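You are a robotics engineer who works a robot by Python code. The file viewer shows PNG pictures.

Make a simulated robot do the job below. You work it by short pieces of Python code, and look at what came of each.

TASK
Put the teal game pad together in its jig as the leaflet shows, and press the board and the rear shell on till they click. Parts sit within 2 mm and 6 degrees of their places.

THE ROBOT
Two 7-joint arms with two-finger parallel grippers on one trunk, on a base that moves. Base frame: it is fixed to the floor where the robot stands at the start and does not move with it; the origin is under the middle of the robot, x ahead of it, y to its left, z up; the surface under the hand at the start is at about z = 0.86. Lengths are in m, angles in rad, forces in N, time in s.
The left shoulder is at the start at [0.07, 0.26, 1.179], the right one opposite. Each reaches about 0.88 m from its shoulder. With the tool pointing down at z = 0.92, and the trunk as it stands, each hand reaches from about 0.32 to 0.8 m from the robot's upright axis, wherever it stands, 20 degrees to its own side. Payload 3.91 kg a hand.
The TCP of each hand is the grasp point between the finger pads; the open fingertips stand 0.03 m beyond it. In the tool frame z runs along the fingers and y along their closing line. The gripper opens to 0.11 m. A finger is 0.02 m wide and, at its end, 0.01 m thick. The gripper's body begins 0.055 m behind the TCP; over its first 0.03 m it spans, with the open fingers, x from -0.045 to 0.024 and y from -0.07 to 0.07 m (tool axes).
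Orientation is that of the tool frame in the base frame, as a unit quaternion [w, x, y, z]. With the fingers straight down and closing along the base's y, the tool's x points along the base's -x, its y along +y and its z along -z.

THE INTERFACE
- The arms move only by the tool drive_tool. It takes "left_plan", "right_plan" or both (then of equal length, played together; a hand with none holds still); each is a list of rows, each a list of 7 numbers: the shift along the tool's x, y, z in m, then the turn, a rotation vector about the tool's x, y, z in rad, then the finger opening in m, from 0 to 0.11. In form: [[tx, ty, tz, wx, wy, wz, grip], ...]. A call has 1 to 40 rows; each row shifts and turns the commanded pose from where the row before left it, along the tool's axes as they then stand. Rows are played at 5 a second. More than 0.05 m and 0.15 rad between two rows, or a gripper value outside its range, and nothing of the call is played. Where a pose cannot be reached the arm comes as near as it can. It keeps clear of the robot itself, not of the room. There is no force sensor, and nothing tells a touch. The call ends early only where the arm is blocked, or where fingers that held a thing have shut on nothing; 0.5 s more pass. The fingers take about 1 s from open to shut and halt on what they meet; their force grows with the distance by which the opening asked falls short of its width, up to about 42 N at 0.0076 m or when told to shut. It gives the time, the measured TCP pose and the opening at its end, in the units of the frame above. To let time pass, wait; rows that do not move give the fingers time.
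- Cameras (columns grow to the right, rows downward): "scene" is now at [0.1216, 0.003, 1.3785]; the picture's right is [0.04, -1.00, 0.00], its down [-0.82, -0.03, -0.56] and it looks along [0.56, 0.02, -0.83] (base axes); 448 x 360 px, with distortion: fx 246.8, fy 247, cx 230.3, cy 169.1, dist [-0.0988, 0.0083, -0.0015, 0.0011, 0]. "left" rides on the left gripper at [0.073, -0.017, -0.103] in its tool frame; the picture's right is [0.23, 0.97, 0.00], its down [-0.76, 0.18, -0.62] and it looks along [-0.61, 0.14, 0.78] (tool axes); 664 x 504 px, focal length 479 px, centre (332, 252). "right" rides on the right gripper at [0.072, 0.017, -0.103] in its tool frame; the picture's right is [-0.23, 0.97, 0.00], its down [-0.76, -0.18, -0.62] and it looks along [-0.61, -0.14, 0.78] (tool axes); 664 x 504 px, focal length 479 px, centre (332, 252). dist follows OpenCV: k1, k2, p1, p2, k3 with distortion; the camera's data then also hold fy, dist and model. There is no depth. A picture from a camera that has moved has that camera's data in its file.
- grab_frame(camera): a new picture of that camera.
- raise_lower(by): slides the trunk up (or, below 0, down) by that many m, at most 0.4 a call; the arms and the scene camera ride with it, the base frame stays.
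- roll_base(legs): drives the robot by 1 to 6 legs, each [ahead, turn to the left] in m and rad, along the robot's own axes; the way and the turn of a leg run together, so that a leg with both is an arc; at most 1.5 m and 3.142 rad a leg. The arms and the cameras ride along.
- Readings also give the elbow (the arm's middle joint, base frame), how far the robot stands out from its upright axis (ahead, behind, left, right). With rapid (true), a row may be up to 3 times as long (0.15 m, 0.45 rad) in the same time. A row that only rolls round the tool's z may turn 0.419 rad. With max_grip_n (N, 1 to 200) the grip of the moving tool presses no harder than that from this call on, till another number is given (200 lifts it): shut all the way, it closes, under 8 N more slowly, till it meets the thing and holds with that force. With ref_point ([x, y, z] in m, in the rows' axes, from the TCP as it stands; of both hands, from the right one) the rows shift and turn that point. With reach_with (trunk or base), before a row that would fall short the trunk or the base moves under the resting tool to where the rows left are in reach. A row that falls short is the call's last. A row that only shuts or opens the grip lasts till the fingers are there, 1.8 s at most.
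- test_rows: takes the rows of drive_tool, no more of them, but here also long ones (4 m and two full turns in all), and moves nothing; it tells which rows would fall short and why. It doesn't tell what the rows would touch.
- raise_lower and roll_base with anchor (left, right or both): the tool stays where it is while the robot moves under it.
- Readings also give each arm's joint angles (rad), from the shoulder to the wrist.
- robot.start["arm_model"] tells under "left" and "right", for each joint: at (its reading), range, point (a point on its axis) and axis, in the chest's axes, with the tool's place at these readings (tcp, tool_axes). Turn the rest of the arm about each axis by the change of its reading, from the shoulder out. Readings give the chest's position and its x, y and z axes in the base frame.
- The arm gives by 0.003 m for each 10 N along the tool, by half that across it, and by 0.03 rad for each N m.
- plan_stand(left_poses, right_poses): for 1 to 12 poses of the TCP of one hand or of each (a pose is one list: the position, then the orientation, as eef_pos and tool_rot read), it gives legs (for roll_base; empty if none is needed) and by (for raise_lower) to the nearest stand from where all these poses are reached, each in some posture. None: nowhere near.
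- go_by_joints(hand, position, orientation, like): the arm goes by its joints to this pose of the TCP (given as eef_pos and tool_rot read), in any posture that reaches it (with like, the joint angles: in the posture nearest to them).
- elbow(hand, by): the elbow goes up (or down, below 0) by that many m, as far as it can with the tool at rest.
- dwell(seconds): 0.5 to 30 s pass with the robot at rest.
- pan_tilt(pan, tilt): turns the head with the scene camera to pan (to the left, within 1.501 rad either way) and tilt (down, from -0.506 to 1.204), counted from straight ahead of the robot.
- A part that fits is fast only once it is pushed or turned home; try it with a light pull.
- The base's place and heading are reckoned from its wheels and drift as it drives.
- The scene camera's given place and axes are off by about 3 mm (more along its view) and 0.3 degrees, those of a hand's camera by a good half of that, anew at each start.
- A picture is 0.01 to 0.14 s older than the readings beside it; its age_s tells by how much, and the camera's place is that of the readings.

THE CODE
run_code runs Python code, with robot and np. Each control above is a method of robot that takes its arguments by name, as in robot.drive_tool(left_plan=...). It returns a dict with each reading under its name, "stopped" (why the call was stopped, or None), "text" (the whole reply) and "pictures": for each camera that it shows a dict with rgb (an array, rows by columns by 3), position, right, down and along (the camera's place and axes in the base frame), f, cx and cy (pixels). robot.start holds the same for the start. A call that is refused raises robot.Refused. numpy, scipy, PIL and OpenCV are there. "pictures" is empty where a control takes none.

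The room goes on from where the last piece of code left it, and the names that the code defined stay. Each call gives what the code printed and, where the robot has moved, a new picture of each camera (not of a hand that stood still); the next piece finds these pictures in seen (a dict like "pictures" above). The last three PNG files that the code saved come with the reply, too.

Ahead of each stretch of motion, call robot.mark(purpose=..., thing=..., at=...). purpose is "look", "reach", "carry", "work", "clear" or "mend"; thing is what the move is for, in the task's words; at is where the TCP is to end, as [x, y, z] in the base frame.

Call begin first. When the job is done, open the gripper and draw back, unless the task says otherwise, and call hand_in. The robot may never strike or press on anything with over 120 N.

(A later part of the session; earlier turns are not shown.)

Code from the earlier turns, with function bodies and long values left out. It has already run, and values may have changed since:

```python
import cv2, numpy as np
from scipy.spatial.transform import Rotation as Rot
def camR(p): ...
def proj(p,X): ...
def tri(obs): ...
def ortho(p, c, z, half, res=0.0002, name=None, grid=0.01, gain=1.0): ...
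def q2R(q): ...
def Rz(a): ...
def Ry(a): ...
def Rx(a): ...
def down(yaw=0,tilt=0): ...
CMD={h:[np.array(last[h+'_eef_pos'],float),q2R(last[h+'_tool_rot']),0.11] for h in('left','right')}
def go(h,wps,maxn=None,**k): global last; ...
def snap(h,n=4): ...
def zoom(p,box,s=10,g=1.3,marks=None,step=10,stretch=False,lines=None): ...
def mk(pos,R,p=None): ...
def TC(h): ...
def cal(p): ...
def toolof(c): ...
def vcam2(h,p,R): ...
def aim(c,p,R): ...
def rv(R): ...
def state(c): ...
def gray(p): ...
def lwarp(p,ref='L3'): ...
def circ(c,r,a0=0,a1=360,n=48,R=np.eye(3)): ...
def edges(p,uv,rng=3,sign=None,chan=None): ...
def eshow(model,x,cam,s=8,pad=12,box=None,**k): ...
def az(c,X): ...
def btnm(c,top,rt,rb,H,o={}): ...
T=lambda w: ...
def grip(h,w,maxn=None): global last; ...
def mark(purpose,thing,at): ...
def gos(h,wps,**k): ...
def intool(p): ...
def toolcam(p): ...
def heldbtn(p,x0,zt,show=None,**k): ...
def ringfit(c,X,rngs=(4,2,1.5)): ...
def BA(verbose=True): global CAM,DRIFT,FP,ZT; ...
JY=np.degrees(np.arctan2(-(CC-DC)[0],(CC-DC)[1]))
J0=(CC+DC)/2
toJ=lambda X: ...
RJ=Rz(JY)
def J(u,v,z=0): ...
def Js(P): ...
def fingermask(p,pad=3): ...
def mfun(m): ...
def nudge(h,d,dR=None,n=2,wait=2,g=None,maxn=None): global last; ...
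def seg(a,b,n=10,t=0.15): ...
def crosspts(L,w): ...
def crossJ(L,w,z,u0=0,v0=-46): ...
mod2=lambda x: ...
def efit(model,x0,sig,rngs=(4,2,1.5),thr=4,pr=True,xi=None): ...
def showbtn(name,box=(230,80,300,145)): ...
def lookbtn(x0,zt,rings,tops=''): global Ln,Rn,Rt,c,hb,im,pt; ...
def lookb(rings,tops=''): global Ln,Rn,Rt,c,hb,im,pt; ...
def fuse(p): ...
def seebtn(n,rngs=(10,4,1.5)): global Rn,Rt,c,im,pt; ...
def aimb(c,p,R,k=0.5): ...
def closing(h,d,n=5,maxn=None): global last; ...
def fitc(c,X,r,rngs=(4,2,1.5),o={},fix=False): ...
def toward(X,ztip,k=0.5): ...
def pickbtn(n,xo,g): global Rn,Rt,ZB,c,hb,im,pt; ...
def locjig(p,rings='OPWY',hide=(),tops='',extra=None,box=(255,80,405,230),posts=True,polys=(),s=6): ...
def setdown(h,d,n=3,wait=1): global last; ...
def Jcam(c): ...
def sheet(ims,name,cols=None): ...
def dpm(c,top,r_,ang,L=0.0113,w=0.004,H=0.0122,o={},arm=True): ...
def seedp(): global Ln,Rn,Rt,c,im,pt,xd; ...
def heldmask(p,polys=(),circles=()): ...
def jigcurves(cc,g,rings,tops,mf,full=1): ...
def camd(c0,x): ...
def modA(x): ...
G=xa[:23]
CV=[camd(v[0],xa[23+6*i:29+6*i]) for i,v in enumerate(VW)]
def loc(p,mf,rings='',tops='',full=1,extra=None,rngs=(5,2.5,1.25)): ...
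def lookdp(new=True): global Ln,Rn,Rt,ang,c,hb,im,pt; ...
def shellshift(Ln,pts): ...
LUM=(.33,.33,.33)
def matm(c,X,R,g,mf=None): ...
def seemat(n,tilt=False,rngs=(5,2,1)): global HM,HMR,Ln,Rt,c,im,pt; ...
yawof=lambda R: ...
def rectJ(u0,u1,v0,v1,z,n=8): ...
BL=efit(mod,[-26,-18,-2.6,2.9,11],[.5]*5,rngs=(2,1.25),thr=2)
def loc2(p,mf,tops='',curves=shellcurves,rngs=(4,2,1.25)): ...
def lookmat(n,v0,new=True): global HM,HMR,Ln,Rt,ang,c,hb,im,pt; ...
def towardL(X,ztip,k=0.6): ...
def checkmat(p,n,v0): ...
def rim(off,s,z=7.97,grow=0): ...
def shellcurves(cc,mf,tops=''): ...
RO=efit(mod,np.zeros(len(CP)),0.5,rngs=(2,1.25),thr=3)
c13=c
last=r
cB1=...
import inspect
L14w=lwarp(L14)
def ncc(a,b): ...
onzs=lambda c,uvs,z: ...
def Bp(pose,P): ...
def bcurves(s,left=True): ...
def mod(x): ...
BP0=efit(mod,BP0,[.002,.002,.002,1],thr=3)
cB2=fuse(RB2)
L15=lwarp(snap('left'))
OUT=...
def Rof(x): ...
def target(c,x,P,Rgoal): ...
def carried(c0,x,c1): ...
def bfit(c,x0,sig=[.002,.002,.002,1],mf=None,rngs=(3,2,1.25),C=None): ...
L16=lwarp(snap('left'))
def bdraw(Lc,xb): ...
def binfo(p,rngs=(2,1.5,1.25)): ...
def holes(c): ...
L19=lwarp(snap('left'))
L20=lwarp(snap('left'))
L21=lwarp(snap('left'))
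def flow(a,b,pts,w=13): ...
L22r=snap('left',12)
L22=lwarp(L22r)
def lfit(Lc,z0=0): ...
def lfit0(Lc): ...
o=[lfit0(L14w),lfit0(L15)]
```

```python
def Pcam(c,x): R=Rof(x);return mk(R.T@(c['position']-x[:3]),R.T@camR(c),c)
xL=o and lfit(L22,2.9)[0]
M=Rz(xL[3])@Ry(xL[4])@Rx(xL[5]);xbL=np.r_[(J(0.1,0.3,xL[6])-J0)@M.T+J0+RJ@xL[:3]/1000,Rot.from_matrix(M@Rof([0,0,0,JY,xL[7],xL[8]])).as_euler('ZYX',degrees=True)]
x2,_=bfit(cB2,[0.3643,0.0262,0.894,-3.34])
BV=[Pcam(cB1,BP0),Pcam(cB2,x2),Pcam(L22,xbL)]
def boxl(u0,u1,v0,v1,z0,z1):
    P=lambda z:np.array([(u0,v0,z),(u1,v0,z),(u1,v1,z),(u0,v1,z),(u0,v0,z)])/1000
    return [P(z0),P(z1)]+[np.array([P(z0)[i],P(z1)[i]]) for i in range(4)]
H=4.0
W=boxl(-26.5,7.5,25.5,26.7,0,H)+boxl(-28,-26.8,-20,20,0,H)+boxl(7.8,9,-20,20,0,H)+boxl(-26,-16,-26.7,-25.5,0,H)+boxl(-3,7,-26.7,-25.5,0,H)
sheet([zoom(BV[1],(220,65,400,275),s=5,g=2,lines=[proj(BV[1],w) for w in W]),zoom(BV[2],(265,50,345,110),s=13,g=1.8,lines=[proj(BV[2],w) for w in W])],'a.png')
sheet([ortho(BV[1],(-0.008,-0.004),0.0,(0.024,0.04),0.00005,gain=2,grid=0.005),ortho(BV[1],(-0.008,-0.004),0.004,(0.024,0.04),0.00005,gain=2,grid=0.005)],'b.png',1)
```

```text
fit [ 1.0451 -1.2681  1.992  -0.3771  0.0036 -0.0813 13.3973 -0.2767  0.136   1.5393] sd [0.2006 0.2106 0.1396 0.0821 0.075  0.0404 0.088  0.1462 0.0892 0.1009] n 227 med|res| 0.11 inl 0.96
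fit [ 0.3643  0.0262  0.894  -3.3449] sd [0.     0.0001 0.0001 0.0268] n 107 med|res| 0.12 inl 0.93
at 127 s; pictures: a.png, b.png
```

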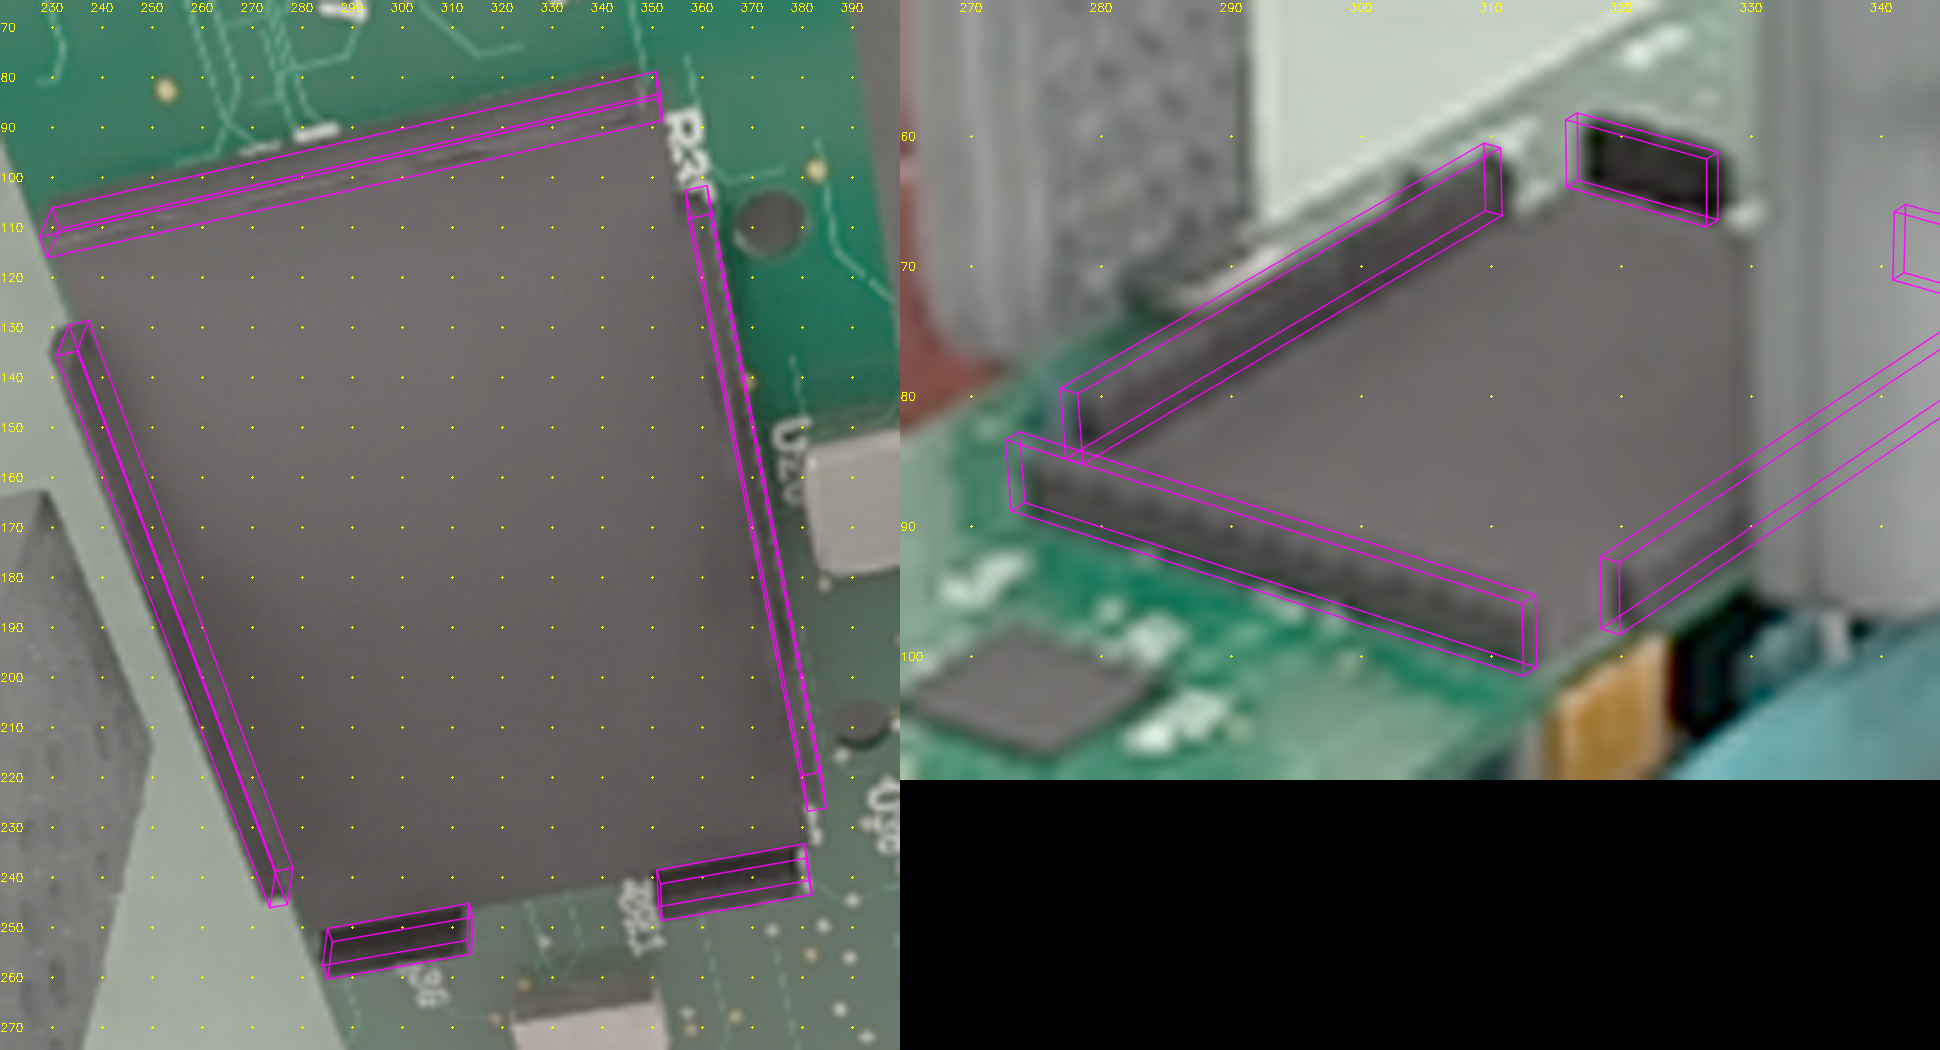

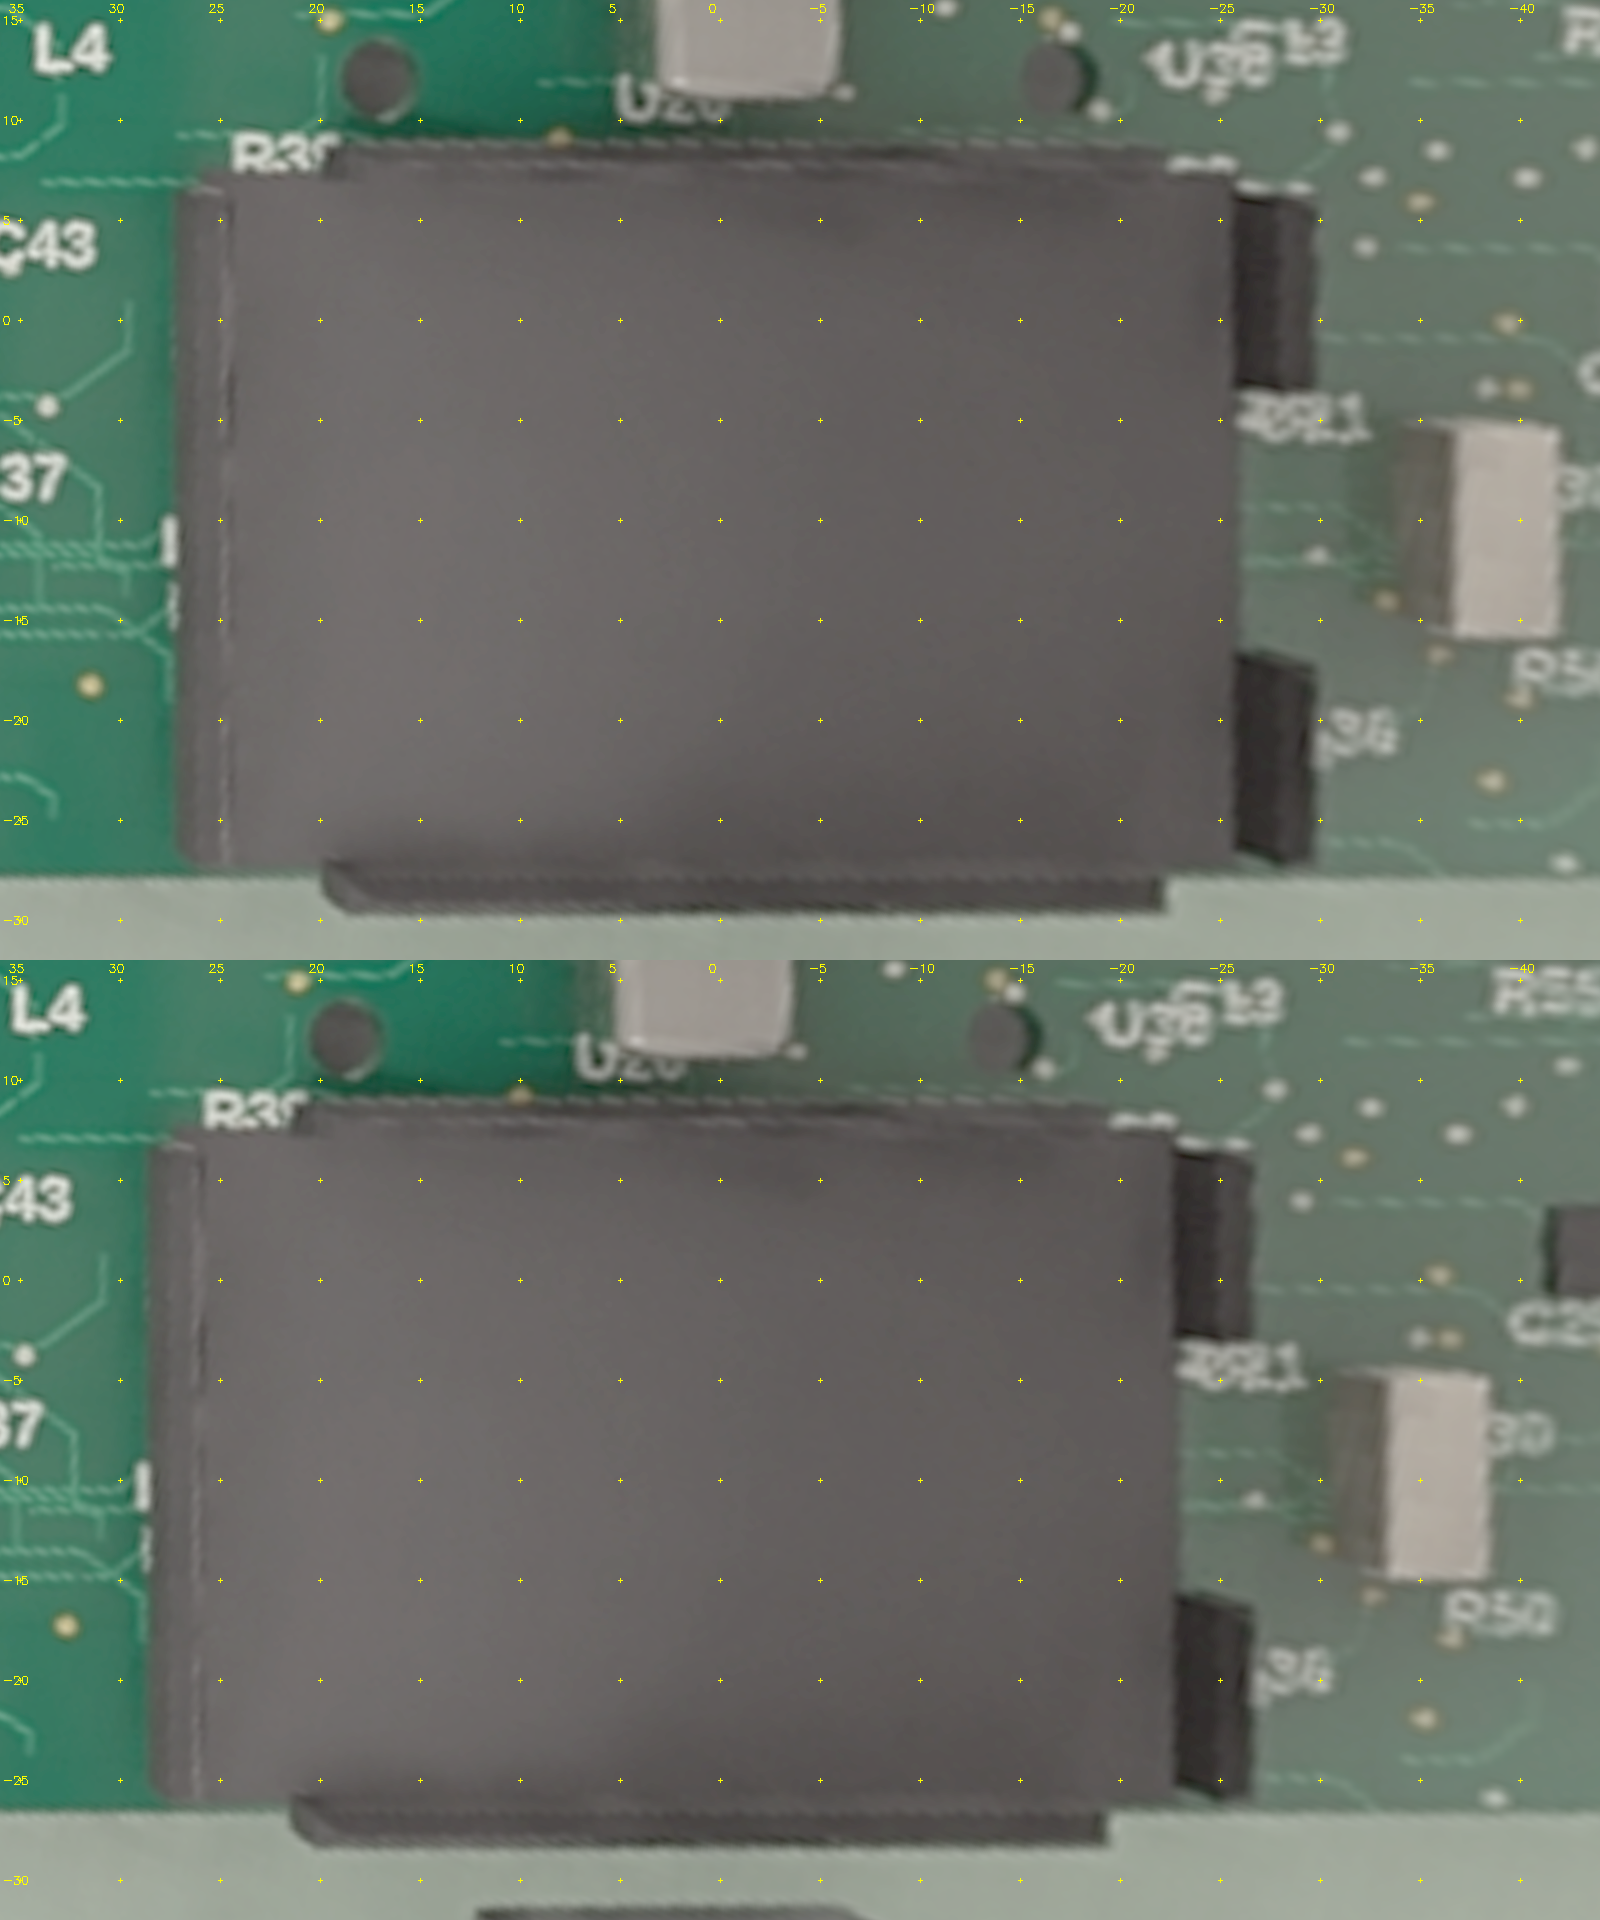

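```python
mark('work','board',[0.445,0.236,0.9295])
nudge('right',(-0.0004,0,-0.0038),n=2,wait=1)
grip('right',0.052)
p,R,g=CMD['right']
go('right',[(p+[-0.0004,0.0003,0.0135],down(-93.4),None,0.007)])
grip('right',0.0,maxn=20)
RB11=snap('right');state(fuse(RB11))
L23=lwarp(snap('left',8))
def lfit(Lc,z0=0,zb=13.2,fp=None):
    fm=np.zeros((504,664),np.uint8)
    if fp is None:
        pt=np.array(last['right_eef_pos']);Rt=q2R(last['right_tool_rot']);w=last['right_gripper_width']
        for s in(1,-1):
            P=np.array([(a,s*(w/2+b),c) for a in(-.012,.012) for b in(-.002,.015) for c in(.032,-.05)])
            cv2.fillConvexPoly(fm,cv2.convexHull(proj(Lc,pt+P@Rt.T).astype(np.int32)),1)
    else:
        for q in fp: cv2.fillPoly(fm,[np.array(q,np.int32)],1)
    m1=mfun(fm)
    fm2=fm.copy();cv2.fillPoly(fm2,[proj(Lc,Js(OUT*1.06+[0,0,13+z0])).astype(np.int32)],1);cv2.rectangle(fm2,(376,50),(391,70),1,-1);m2=mfun(fm2)
    def mod(x):
        M=Rz(x[3])@Ry(x[4])@Rx(x[5]);tr=lambda P:(P-J0)@M.T+J0+RJ@x[:3]/1000
        xb=np.r_[J(0.1,0.3,x[6]),JY,x[7],x[8]]
        C=[(Lc,tr(rim(RO,s)),dict(mask=m2,chan=LUM,sign=-s)) for s in(1,-1)]
        for i in(0,1,2,3): C.append((Lc,tr(Bp(xb,seg(OUT[i],OUT[i+1],30 if i==0 else 8,0.05))),dict(mask=m1)))
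        for i in(4,5,6,7):
            for t in(0,1.58): C.append((Lc,tr(Bp(xb,seg(OUT[i],OUT[i+1],30 if i==4 else 10,0.05)-[0,0,t])),dict(mask=m1)))
        return C
    x=efit(mod,[0,0,z0-0.3,0,0,0,zb,0,0],[.5,.5,.7,.3,.5,.5,1,.5,.5],rngs=(1.25,1,1),thr=3)
    return x,eshow(mod,x,Lc,box=(215,40,455,180),s=7,g=1.5)
sheet([lfit(L23)[1]],'a.png')
```

```text
right t 128.2 pos [0.4455 0.2369 0.9272] err mm [-1.1  1.   2. ] rot err deg [0.04 0.14 0.34] w 0.046 q [1.531, -0.07, -2.009, 1.375, -1.131, 0.047, -1.133] chest z 1.3193 stopped None
right t 128.7 pos [0.4452 0.2371 0.9272] err mm [-1.4  1.2  2. ] rot err deg [-0.04  0.06  0.42] w 0.0519 q [1.531, -0.072, -2.009, 1.374, -1.131, 0.049, -1.134] chest z 1.3192 stopped None
right t 129.5 pos [0.4453 0.2355 0.94  ] err mm [-0.9 -0.7  1.3] rot err deg [0.09 0.4  0.08] w 0.0519 q [1.553, -0.063, -1.993, 1.401, -1.147, 0.058, -1.119] chest z 1.3192 stopped None
right t 132.2 pos [0.4469 0.2361 0.9385] err mm [ 0.7 -0.1 -0.2] rot err deg [ 0.08 -0.08  0.16] w 0.0 q [1.567, -0.07, -2.018, 1.407, -1.126, 0.065, -1.107] chest z 1.3194 stopped None
tool [0.4455 0.2357 0.9401] tip z 0.9101 -cmd [-0.67 -0.53  1.37] [-0.01  0.01  0.1 ] yaw -93.30 z axis [-0.0001 -0.0002 -1.    ]
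warp 75 355 [2.6811 0.7302]
fit [ 0.451  -0.8998 -0.6044 -0.223   0.0049 -0.1182 12.5943 -0.5664  0.0132] sd [0.1718 0.2178 0.1489 0.0653 0.0767 0.0407 0.0818 0.1522 0.0648] n 256 med|res| 0.13 inl 0.94
at 132 s; pictures: scene, right, a.png
```

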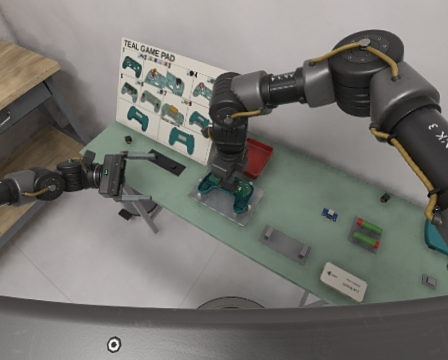

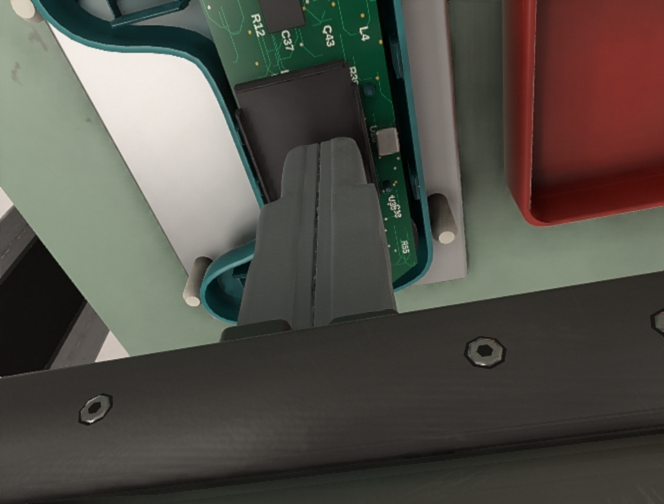

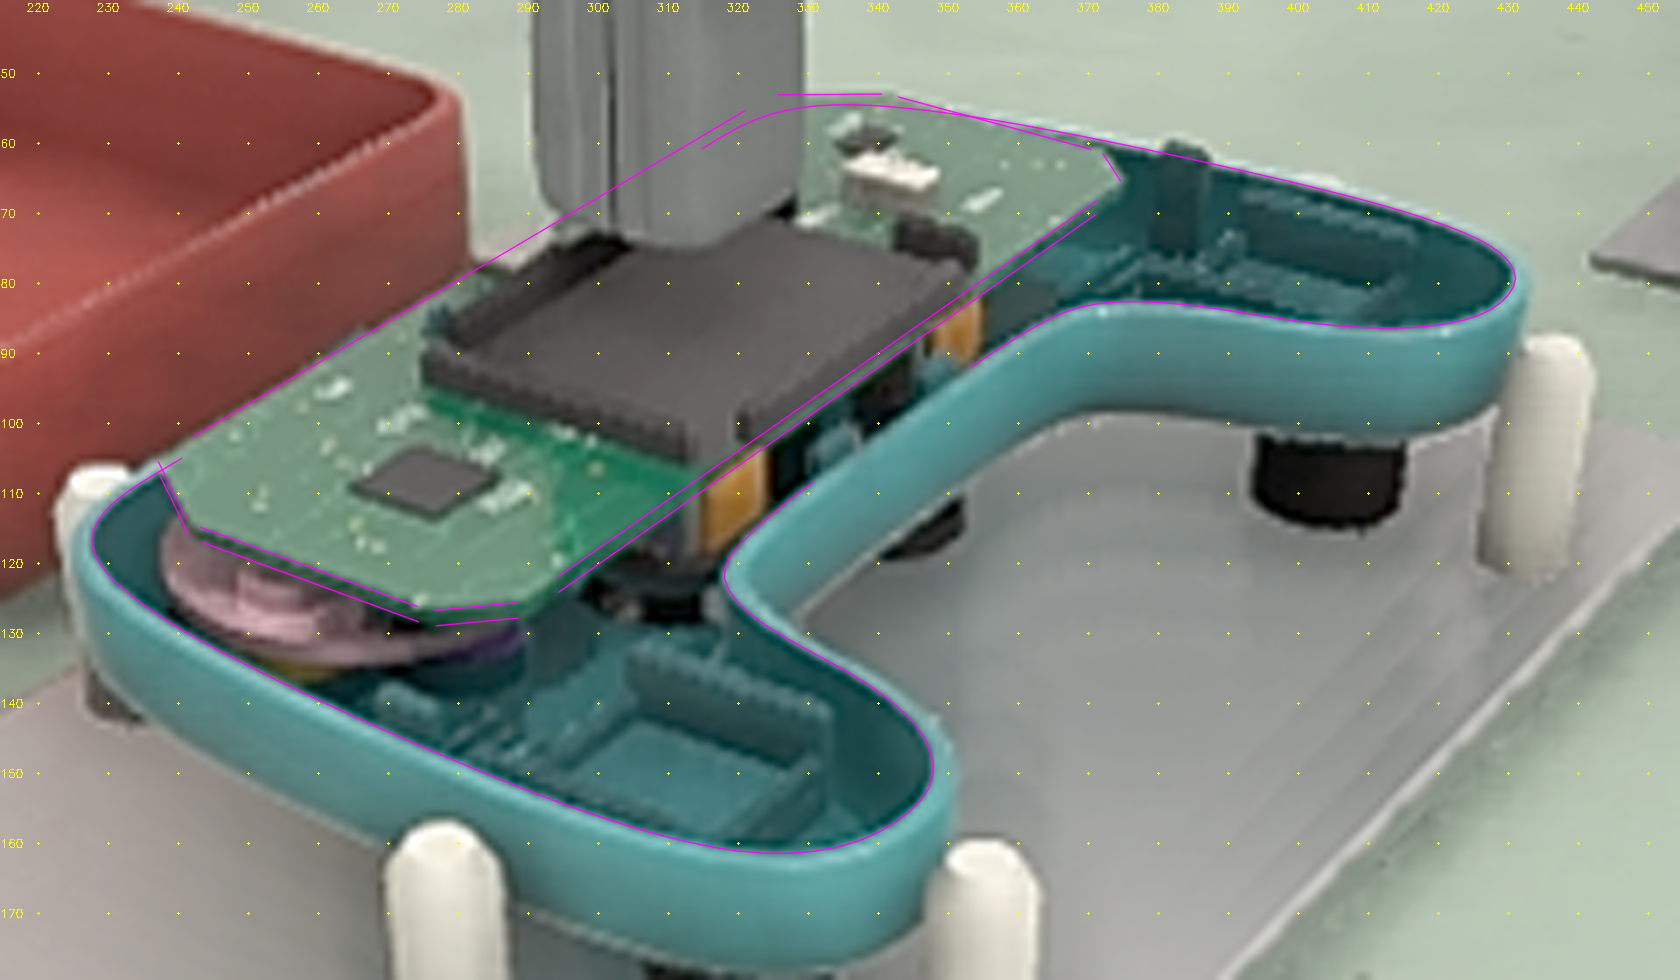

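```python
p,R,g=CMD['right']
go('right',[((p[0]-0.0005,p[1]+0.0005,0.928),None,None,0.006),((p[0]-0.0005,p[1]+0.0005,0.9155),None,None,0.0025)],blend=0.001)
RB12=snap('right');state(fuse(RB12))
L24=lwarp(snap('left',8))
sheet([lfit(L24,zb=12.4)[1]],'a.png')
```

```text
right t 134.0 pos [0.445  0.2363 0.9292] err mm [-0.7 -0.4 13.7] rot err deg [ 0.15 -0.33 -0.  ] w 0.0 q [1.541, -0.082, -2.033, 1.374, -1.114, 0.054, -1.122] chest z 1.3198 stopped None
tool [0.445  0.236  0.9298] tip z 0.8998 -cmd [-0.7  -0.73 14.3 ] [ 0.06 -0.35 -0.04] yaw -93.44 z axis [ 0.0061  0.001  -1.    ]
warp 53 355 [-0.197   2.0812]
fit [ 1.3007 -2.468  -0.7054 -0.4382 -0.6351 -0.2005 12.542  -0.3116  0.0716] sd [0.181  0.2416 0.171  0.0626 0.0854 0.0462 0.0866 0.1451 0.0602] n 257 med|res| 0.14 inl 0.95
at 134 s; pictures: scene, right, a.png
```

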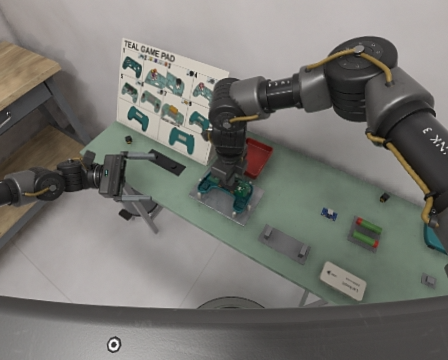

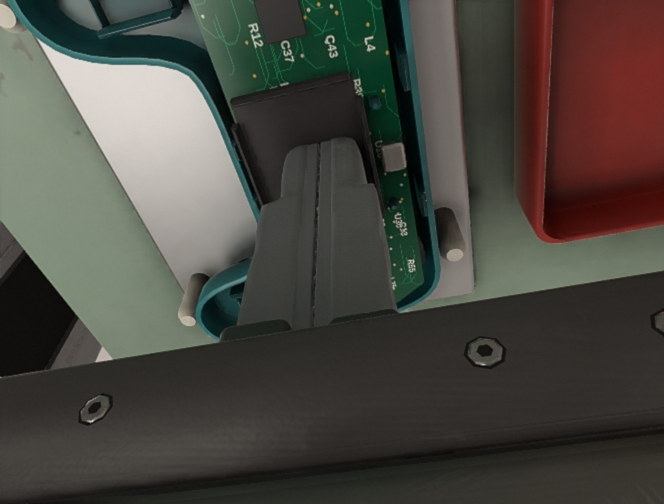

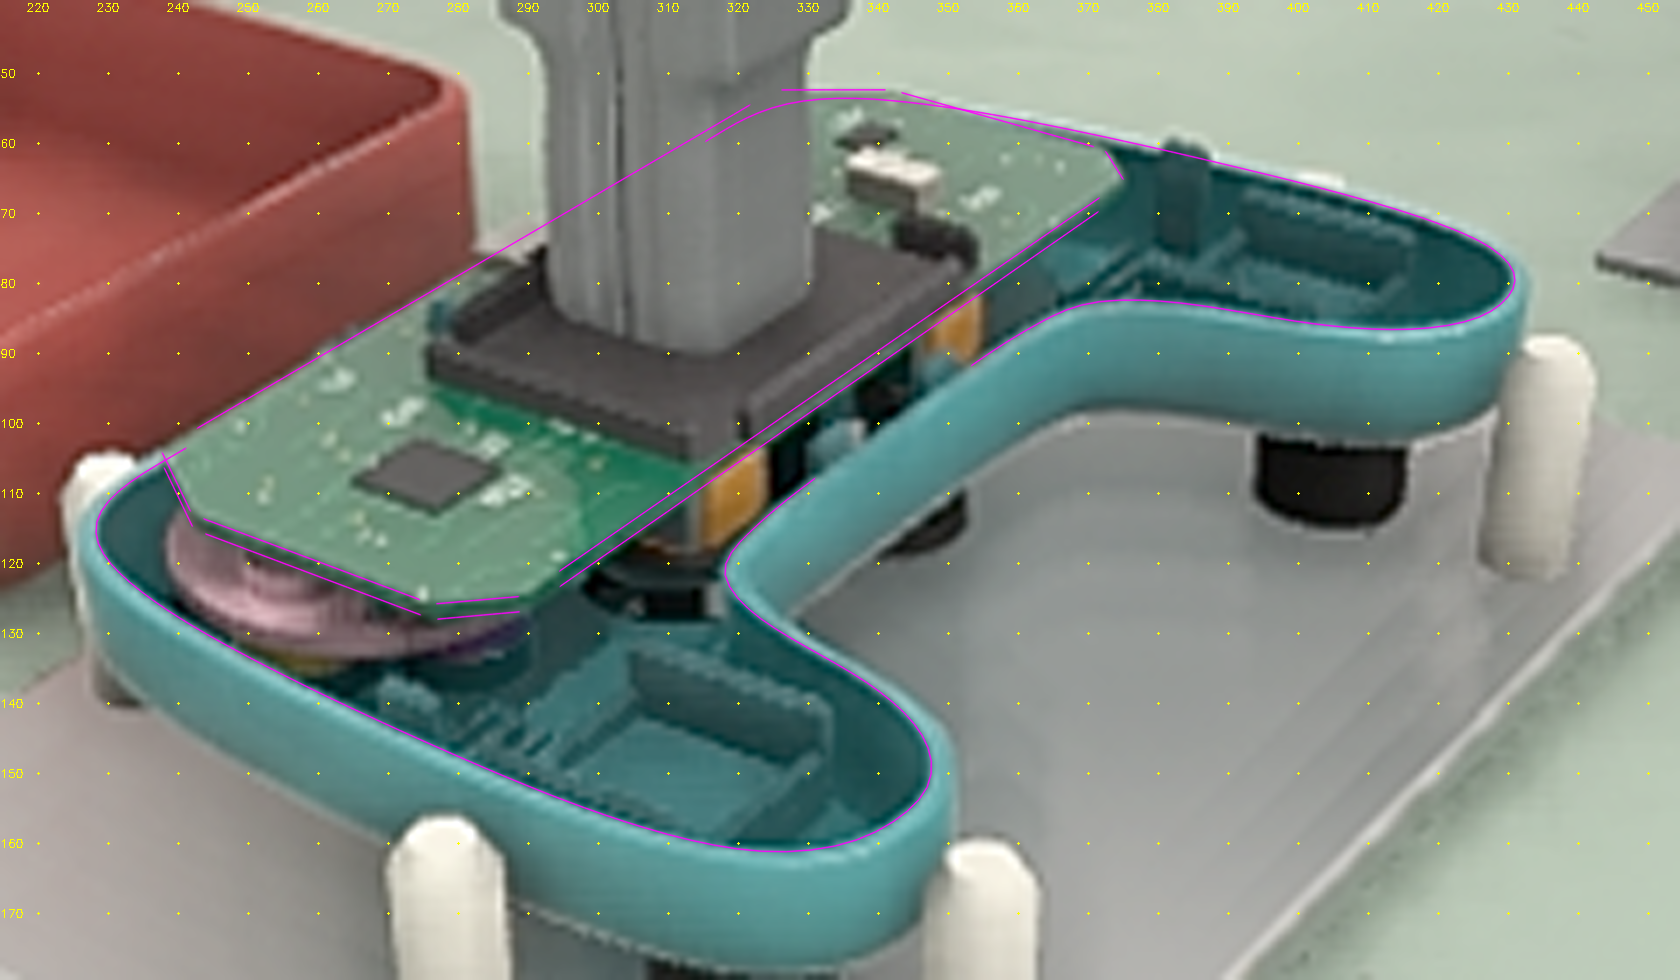

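```python
SC5=snap('scene',8)
ims=[zoom(CAM['R0'],(284,291,324,331),s=14,g=1.8),zoom(CAM['R1'],(56,158,96,198),s=14,g=1.8),zoom(CAM['L1'],(417,252,457,292),s=14,g=1.8)]
sheet(ims,'a.png')
sheet([ortho(Jcam(c),(-0.048,v),z,(0.028,0.022),0.00007,gain=1.8,grid=0.005) for z in(-0.004,0.004) for c,v in((CV[2],0.063),(CV[4],-0.063),(c13,-0.063))],'b.png',3)
sheet([CAM['R0']['rgb'],CAM['R1']['rgb'],cv2.resize(SC5['rgb'],None,fx=1.4,fy=1.4)],'c.png')
print([toJ(c['position']).round(0) for c in CV+[c13]])
```

```text
[array([-67.,  58., 172.]), array([ 47., 107., 149.]), array([ 25., 111., 145.]), array([ 59.,  -5., 148.]), array([  4.,  24., 151.]), array([-153., -136.,  363.]), array([-245.,  -18.,  503.]), array([   6., -122.,  157.])]
at 134 s; pictures: a.png, b.png, c.png
```

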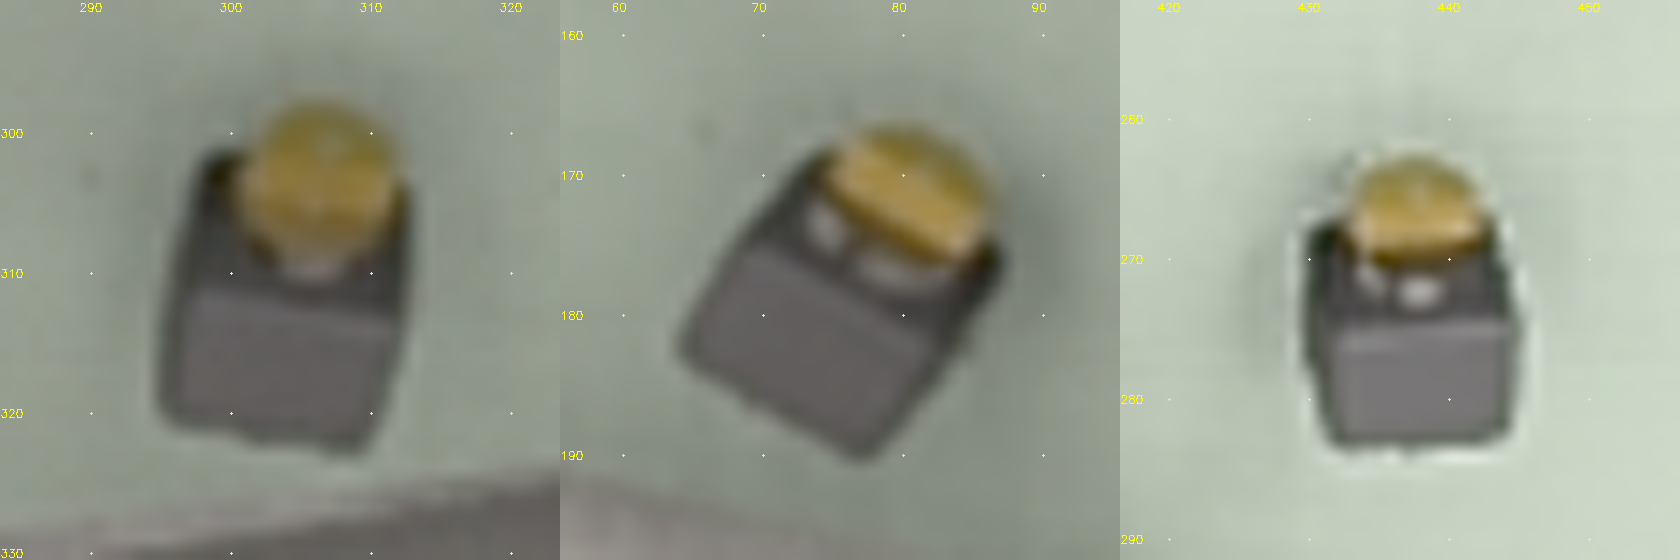

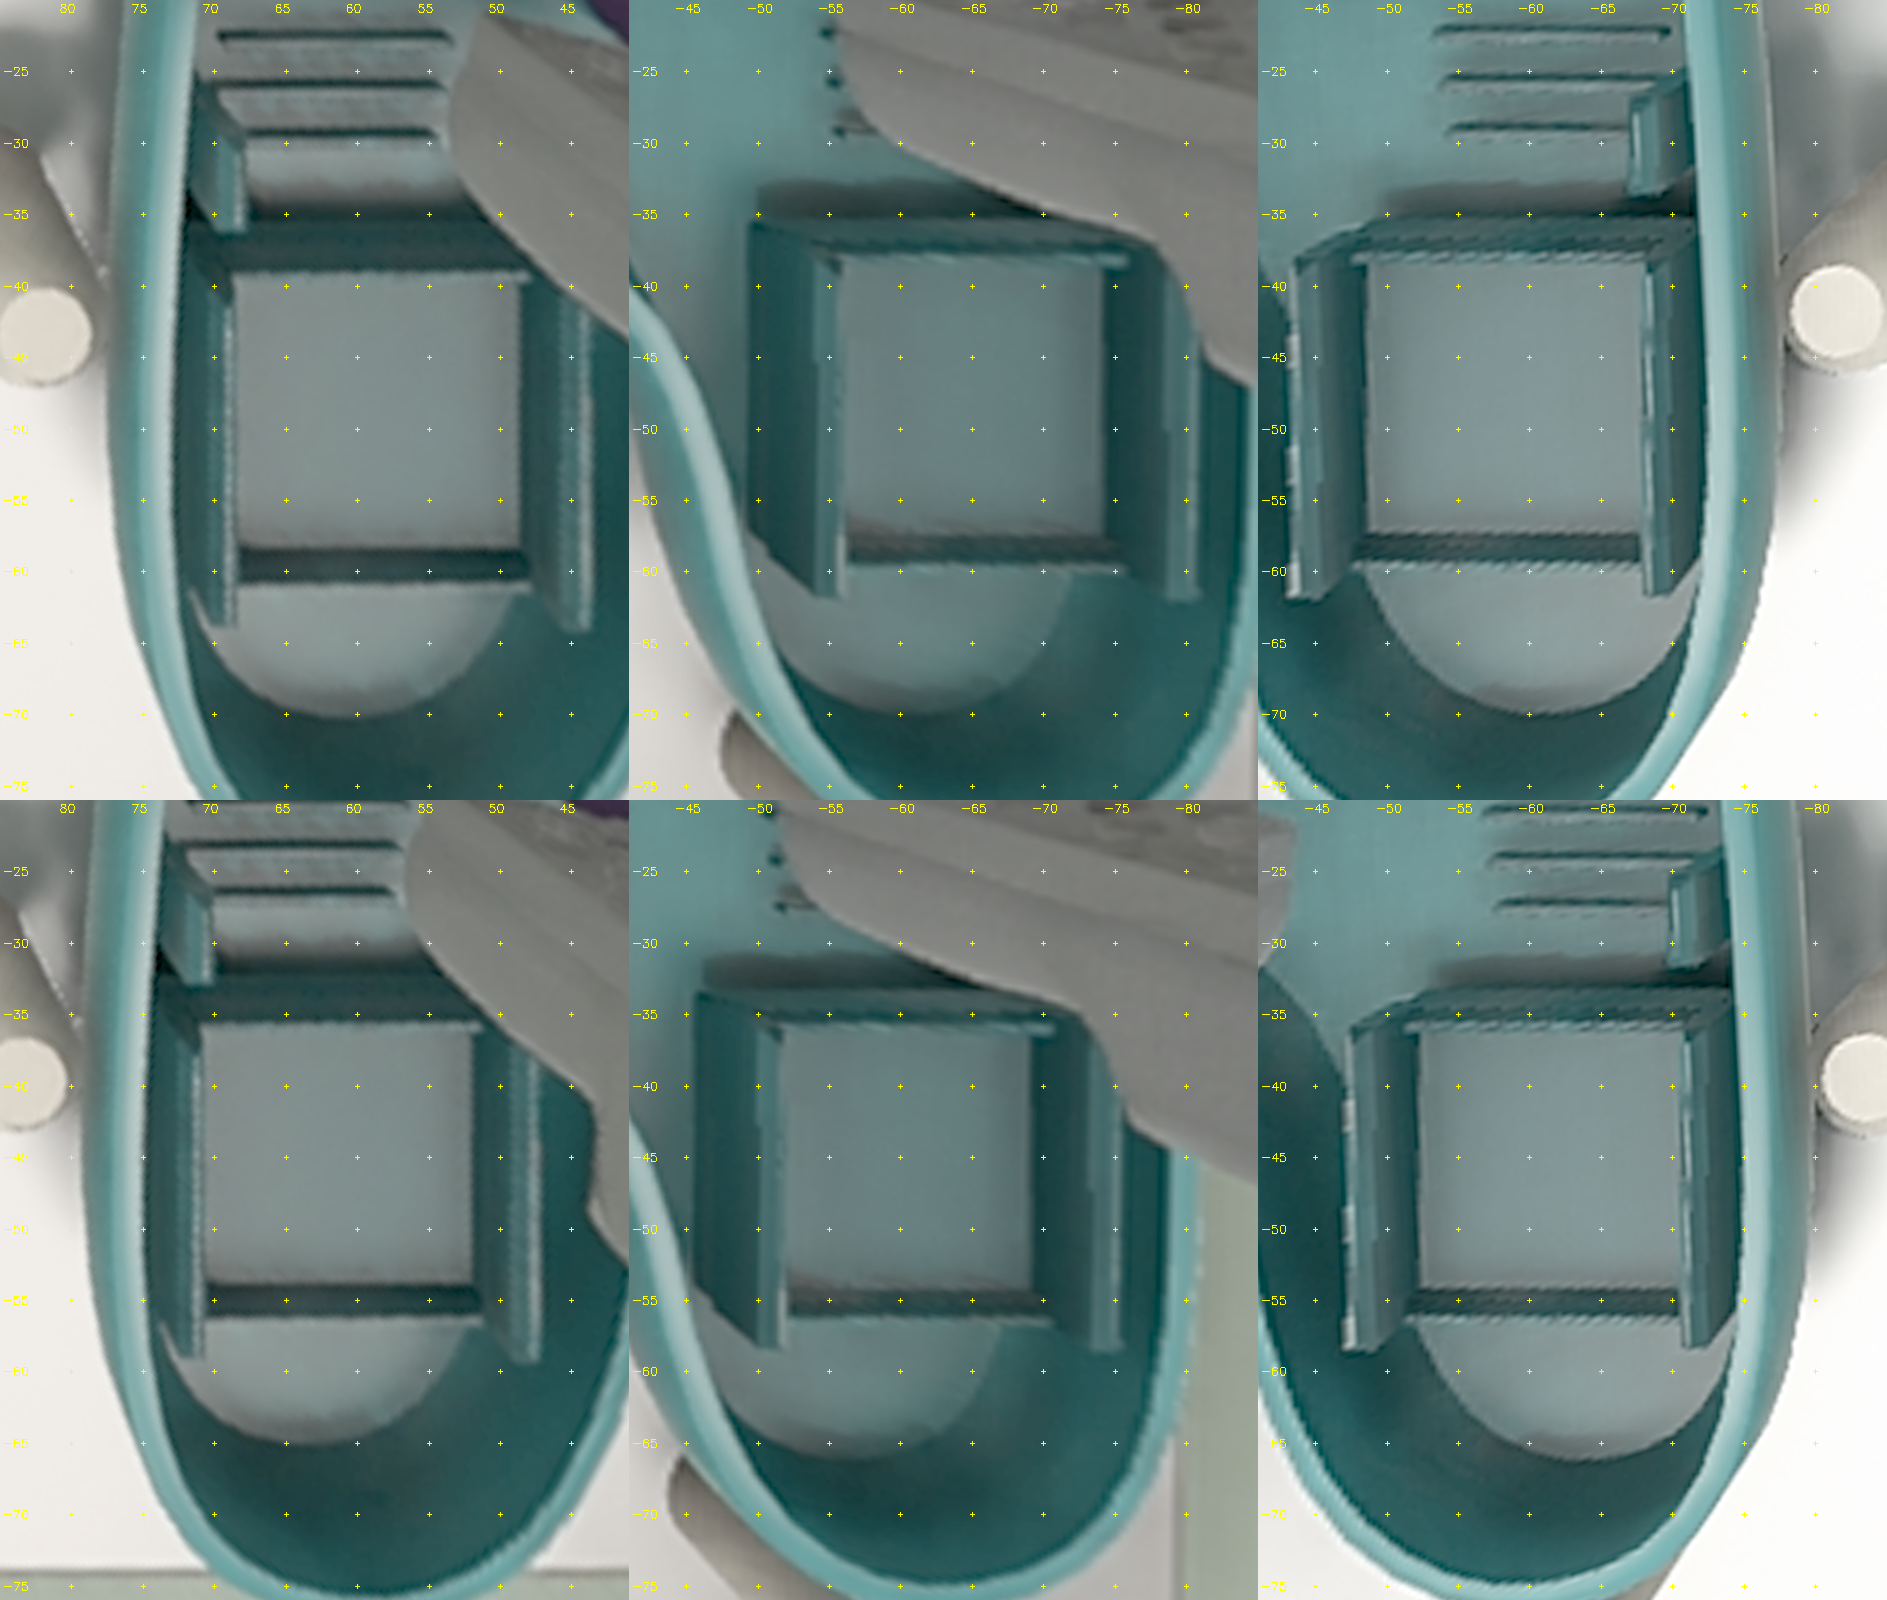

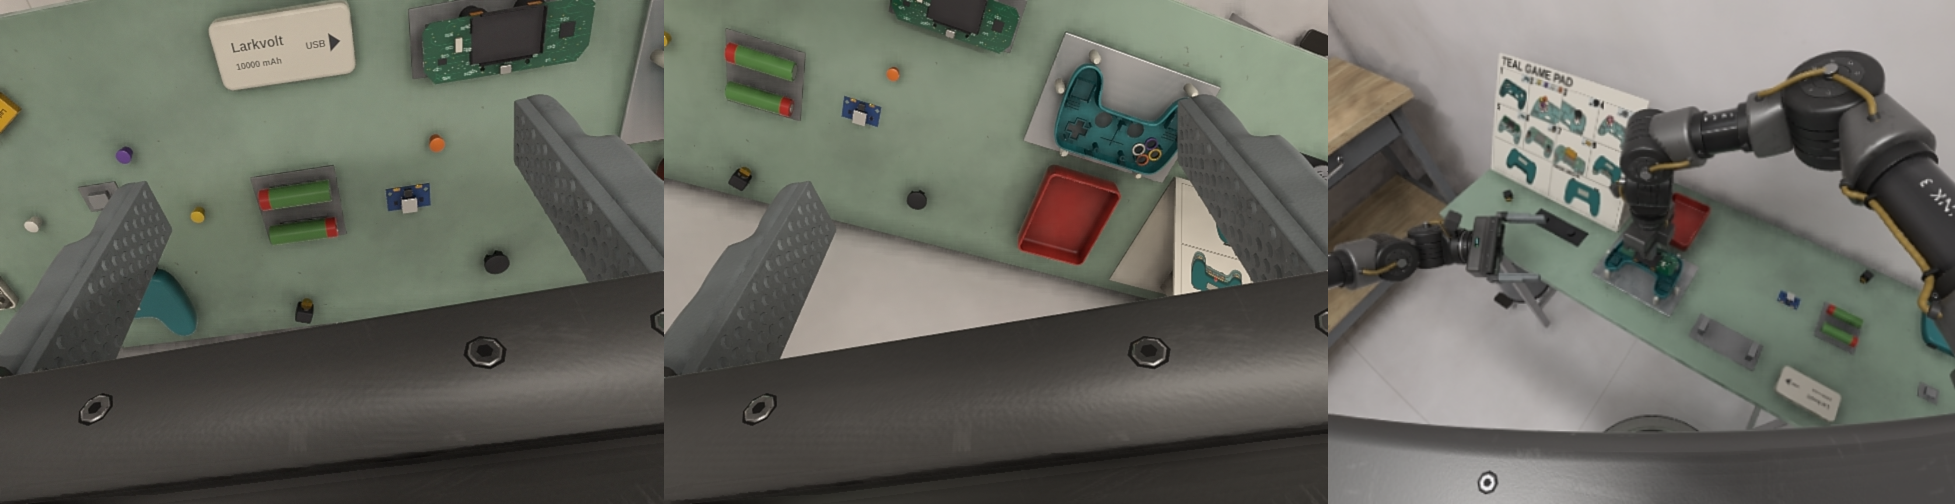

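```python
def pocket(s,vi=51.0,vo=71.2,uf=-35.8,un=-55.4,zf=1.0,zt=7.0,zr=3.8,t=1.6):
    W=boxl(un-1.3,uf+1.3,s*(vi-t),s*vi,zf,zt)+boxl(un-1.3,uf+1.3,s*vo,s*(vo+t),zf,zt)+boxl(un-1.3,un,s*vi,s*vo,zf,zr)+boxl(uf,uf+1.3,s*vi,s*vo,zf,zr)
    return [Js(w*1000) for w in W]
def over(c,W,s,pad=8,g=1.8,both=True):
    L=[proj(c,w) for w in W];a=np.concatenate(L);box=(*(a.min(0)-pad),*(a.max(0)+pad))
    return np.vstack([zoom(c,box,s=s,g=g),zoom(c,box,s=s,g=g,lines=L)]) if both else zoom(c,box,s=s,g=g,lines=L)
sheet([over(CV[2],pocket(1),6),over(CV[4],pocket(-1),6),over(c13,pocket(-1),6)],'a.png')
sheet([over(L23,pocket(1),12),over(L23,pocket(-1),14)],'b.png')
def motor(x,a=18.6,b=19.2,h=19):
    W=boxl(-a/2,a/2,-b/2,b/2,0,h)
    return [Bp(x,w*1000) for w in W]
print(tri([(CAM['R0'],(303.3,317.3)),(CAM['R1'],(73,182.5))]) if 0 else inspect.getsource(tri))
for c,uv in((CAM['R0'],[(296,311),(312,313.5),(310,323),(295,320.6)]),(CAM['R1'],[(68.3,174),(83,181.5),(77.7,190.5),(63.7,183.3)]),(CAM['L1'],[(430.3,275.5),(444.8,274),(444.6,283),(431,283.5)])):
    P=onzs(c,uv,0.879);print((P*1000).round(1)[:,:2].tolist(),P.mean(0),np.linalg.norm(P-np.roll(P,-1,0),axis=1)*1000)
```

```text
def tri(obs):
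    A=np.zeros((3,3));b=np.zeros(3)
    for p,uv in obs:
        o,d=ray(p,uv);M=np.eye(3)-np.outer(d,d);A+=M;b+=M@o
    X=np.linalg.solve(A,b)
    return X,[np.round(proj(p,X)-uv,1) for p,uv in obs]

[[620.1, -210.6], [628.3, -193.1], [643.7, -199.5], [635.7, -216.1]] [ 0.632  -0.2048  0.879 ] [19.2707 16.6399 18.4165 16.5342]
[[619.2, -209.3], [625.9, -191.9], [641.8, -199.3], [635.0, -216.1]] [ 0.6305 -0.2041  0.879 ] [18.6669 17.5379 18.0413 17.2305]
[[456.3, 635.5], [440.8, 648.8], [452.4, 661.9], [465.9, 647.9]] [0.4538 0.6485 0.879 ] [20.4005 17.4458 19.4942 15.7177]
at 134 s; pictures: a.png, b.png
```

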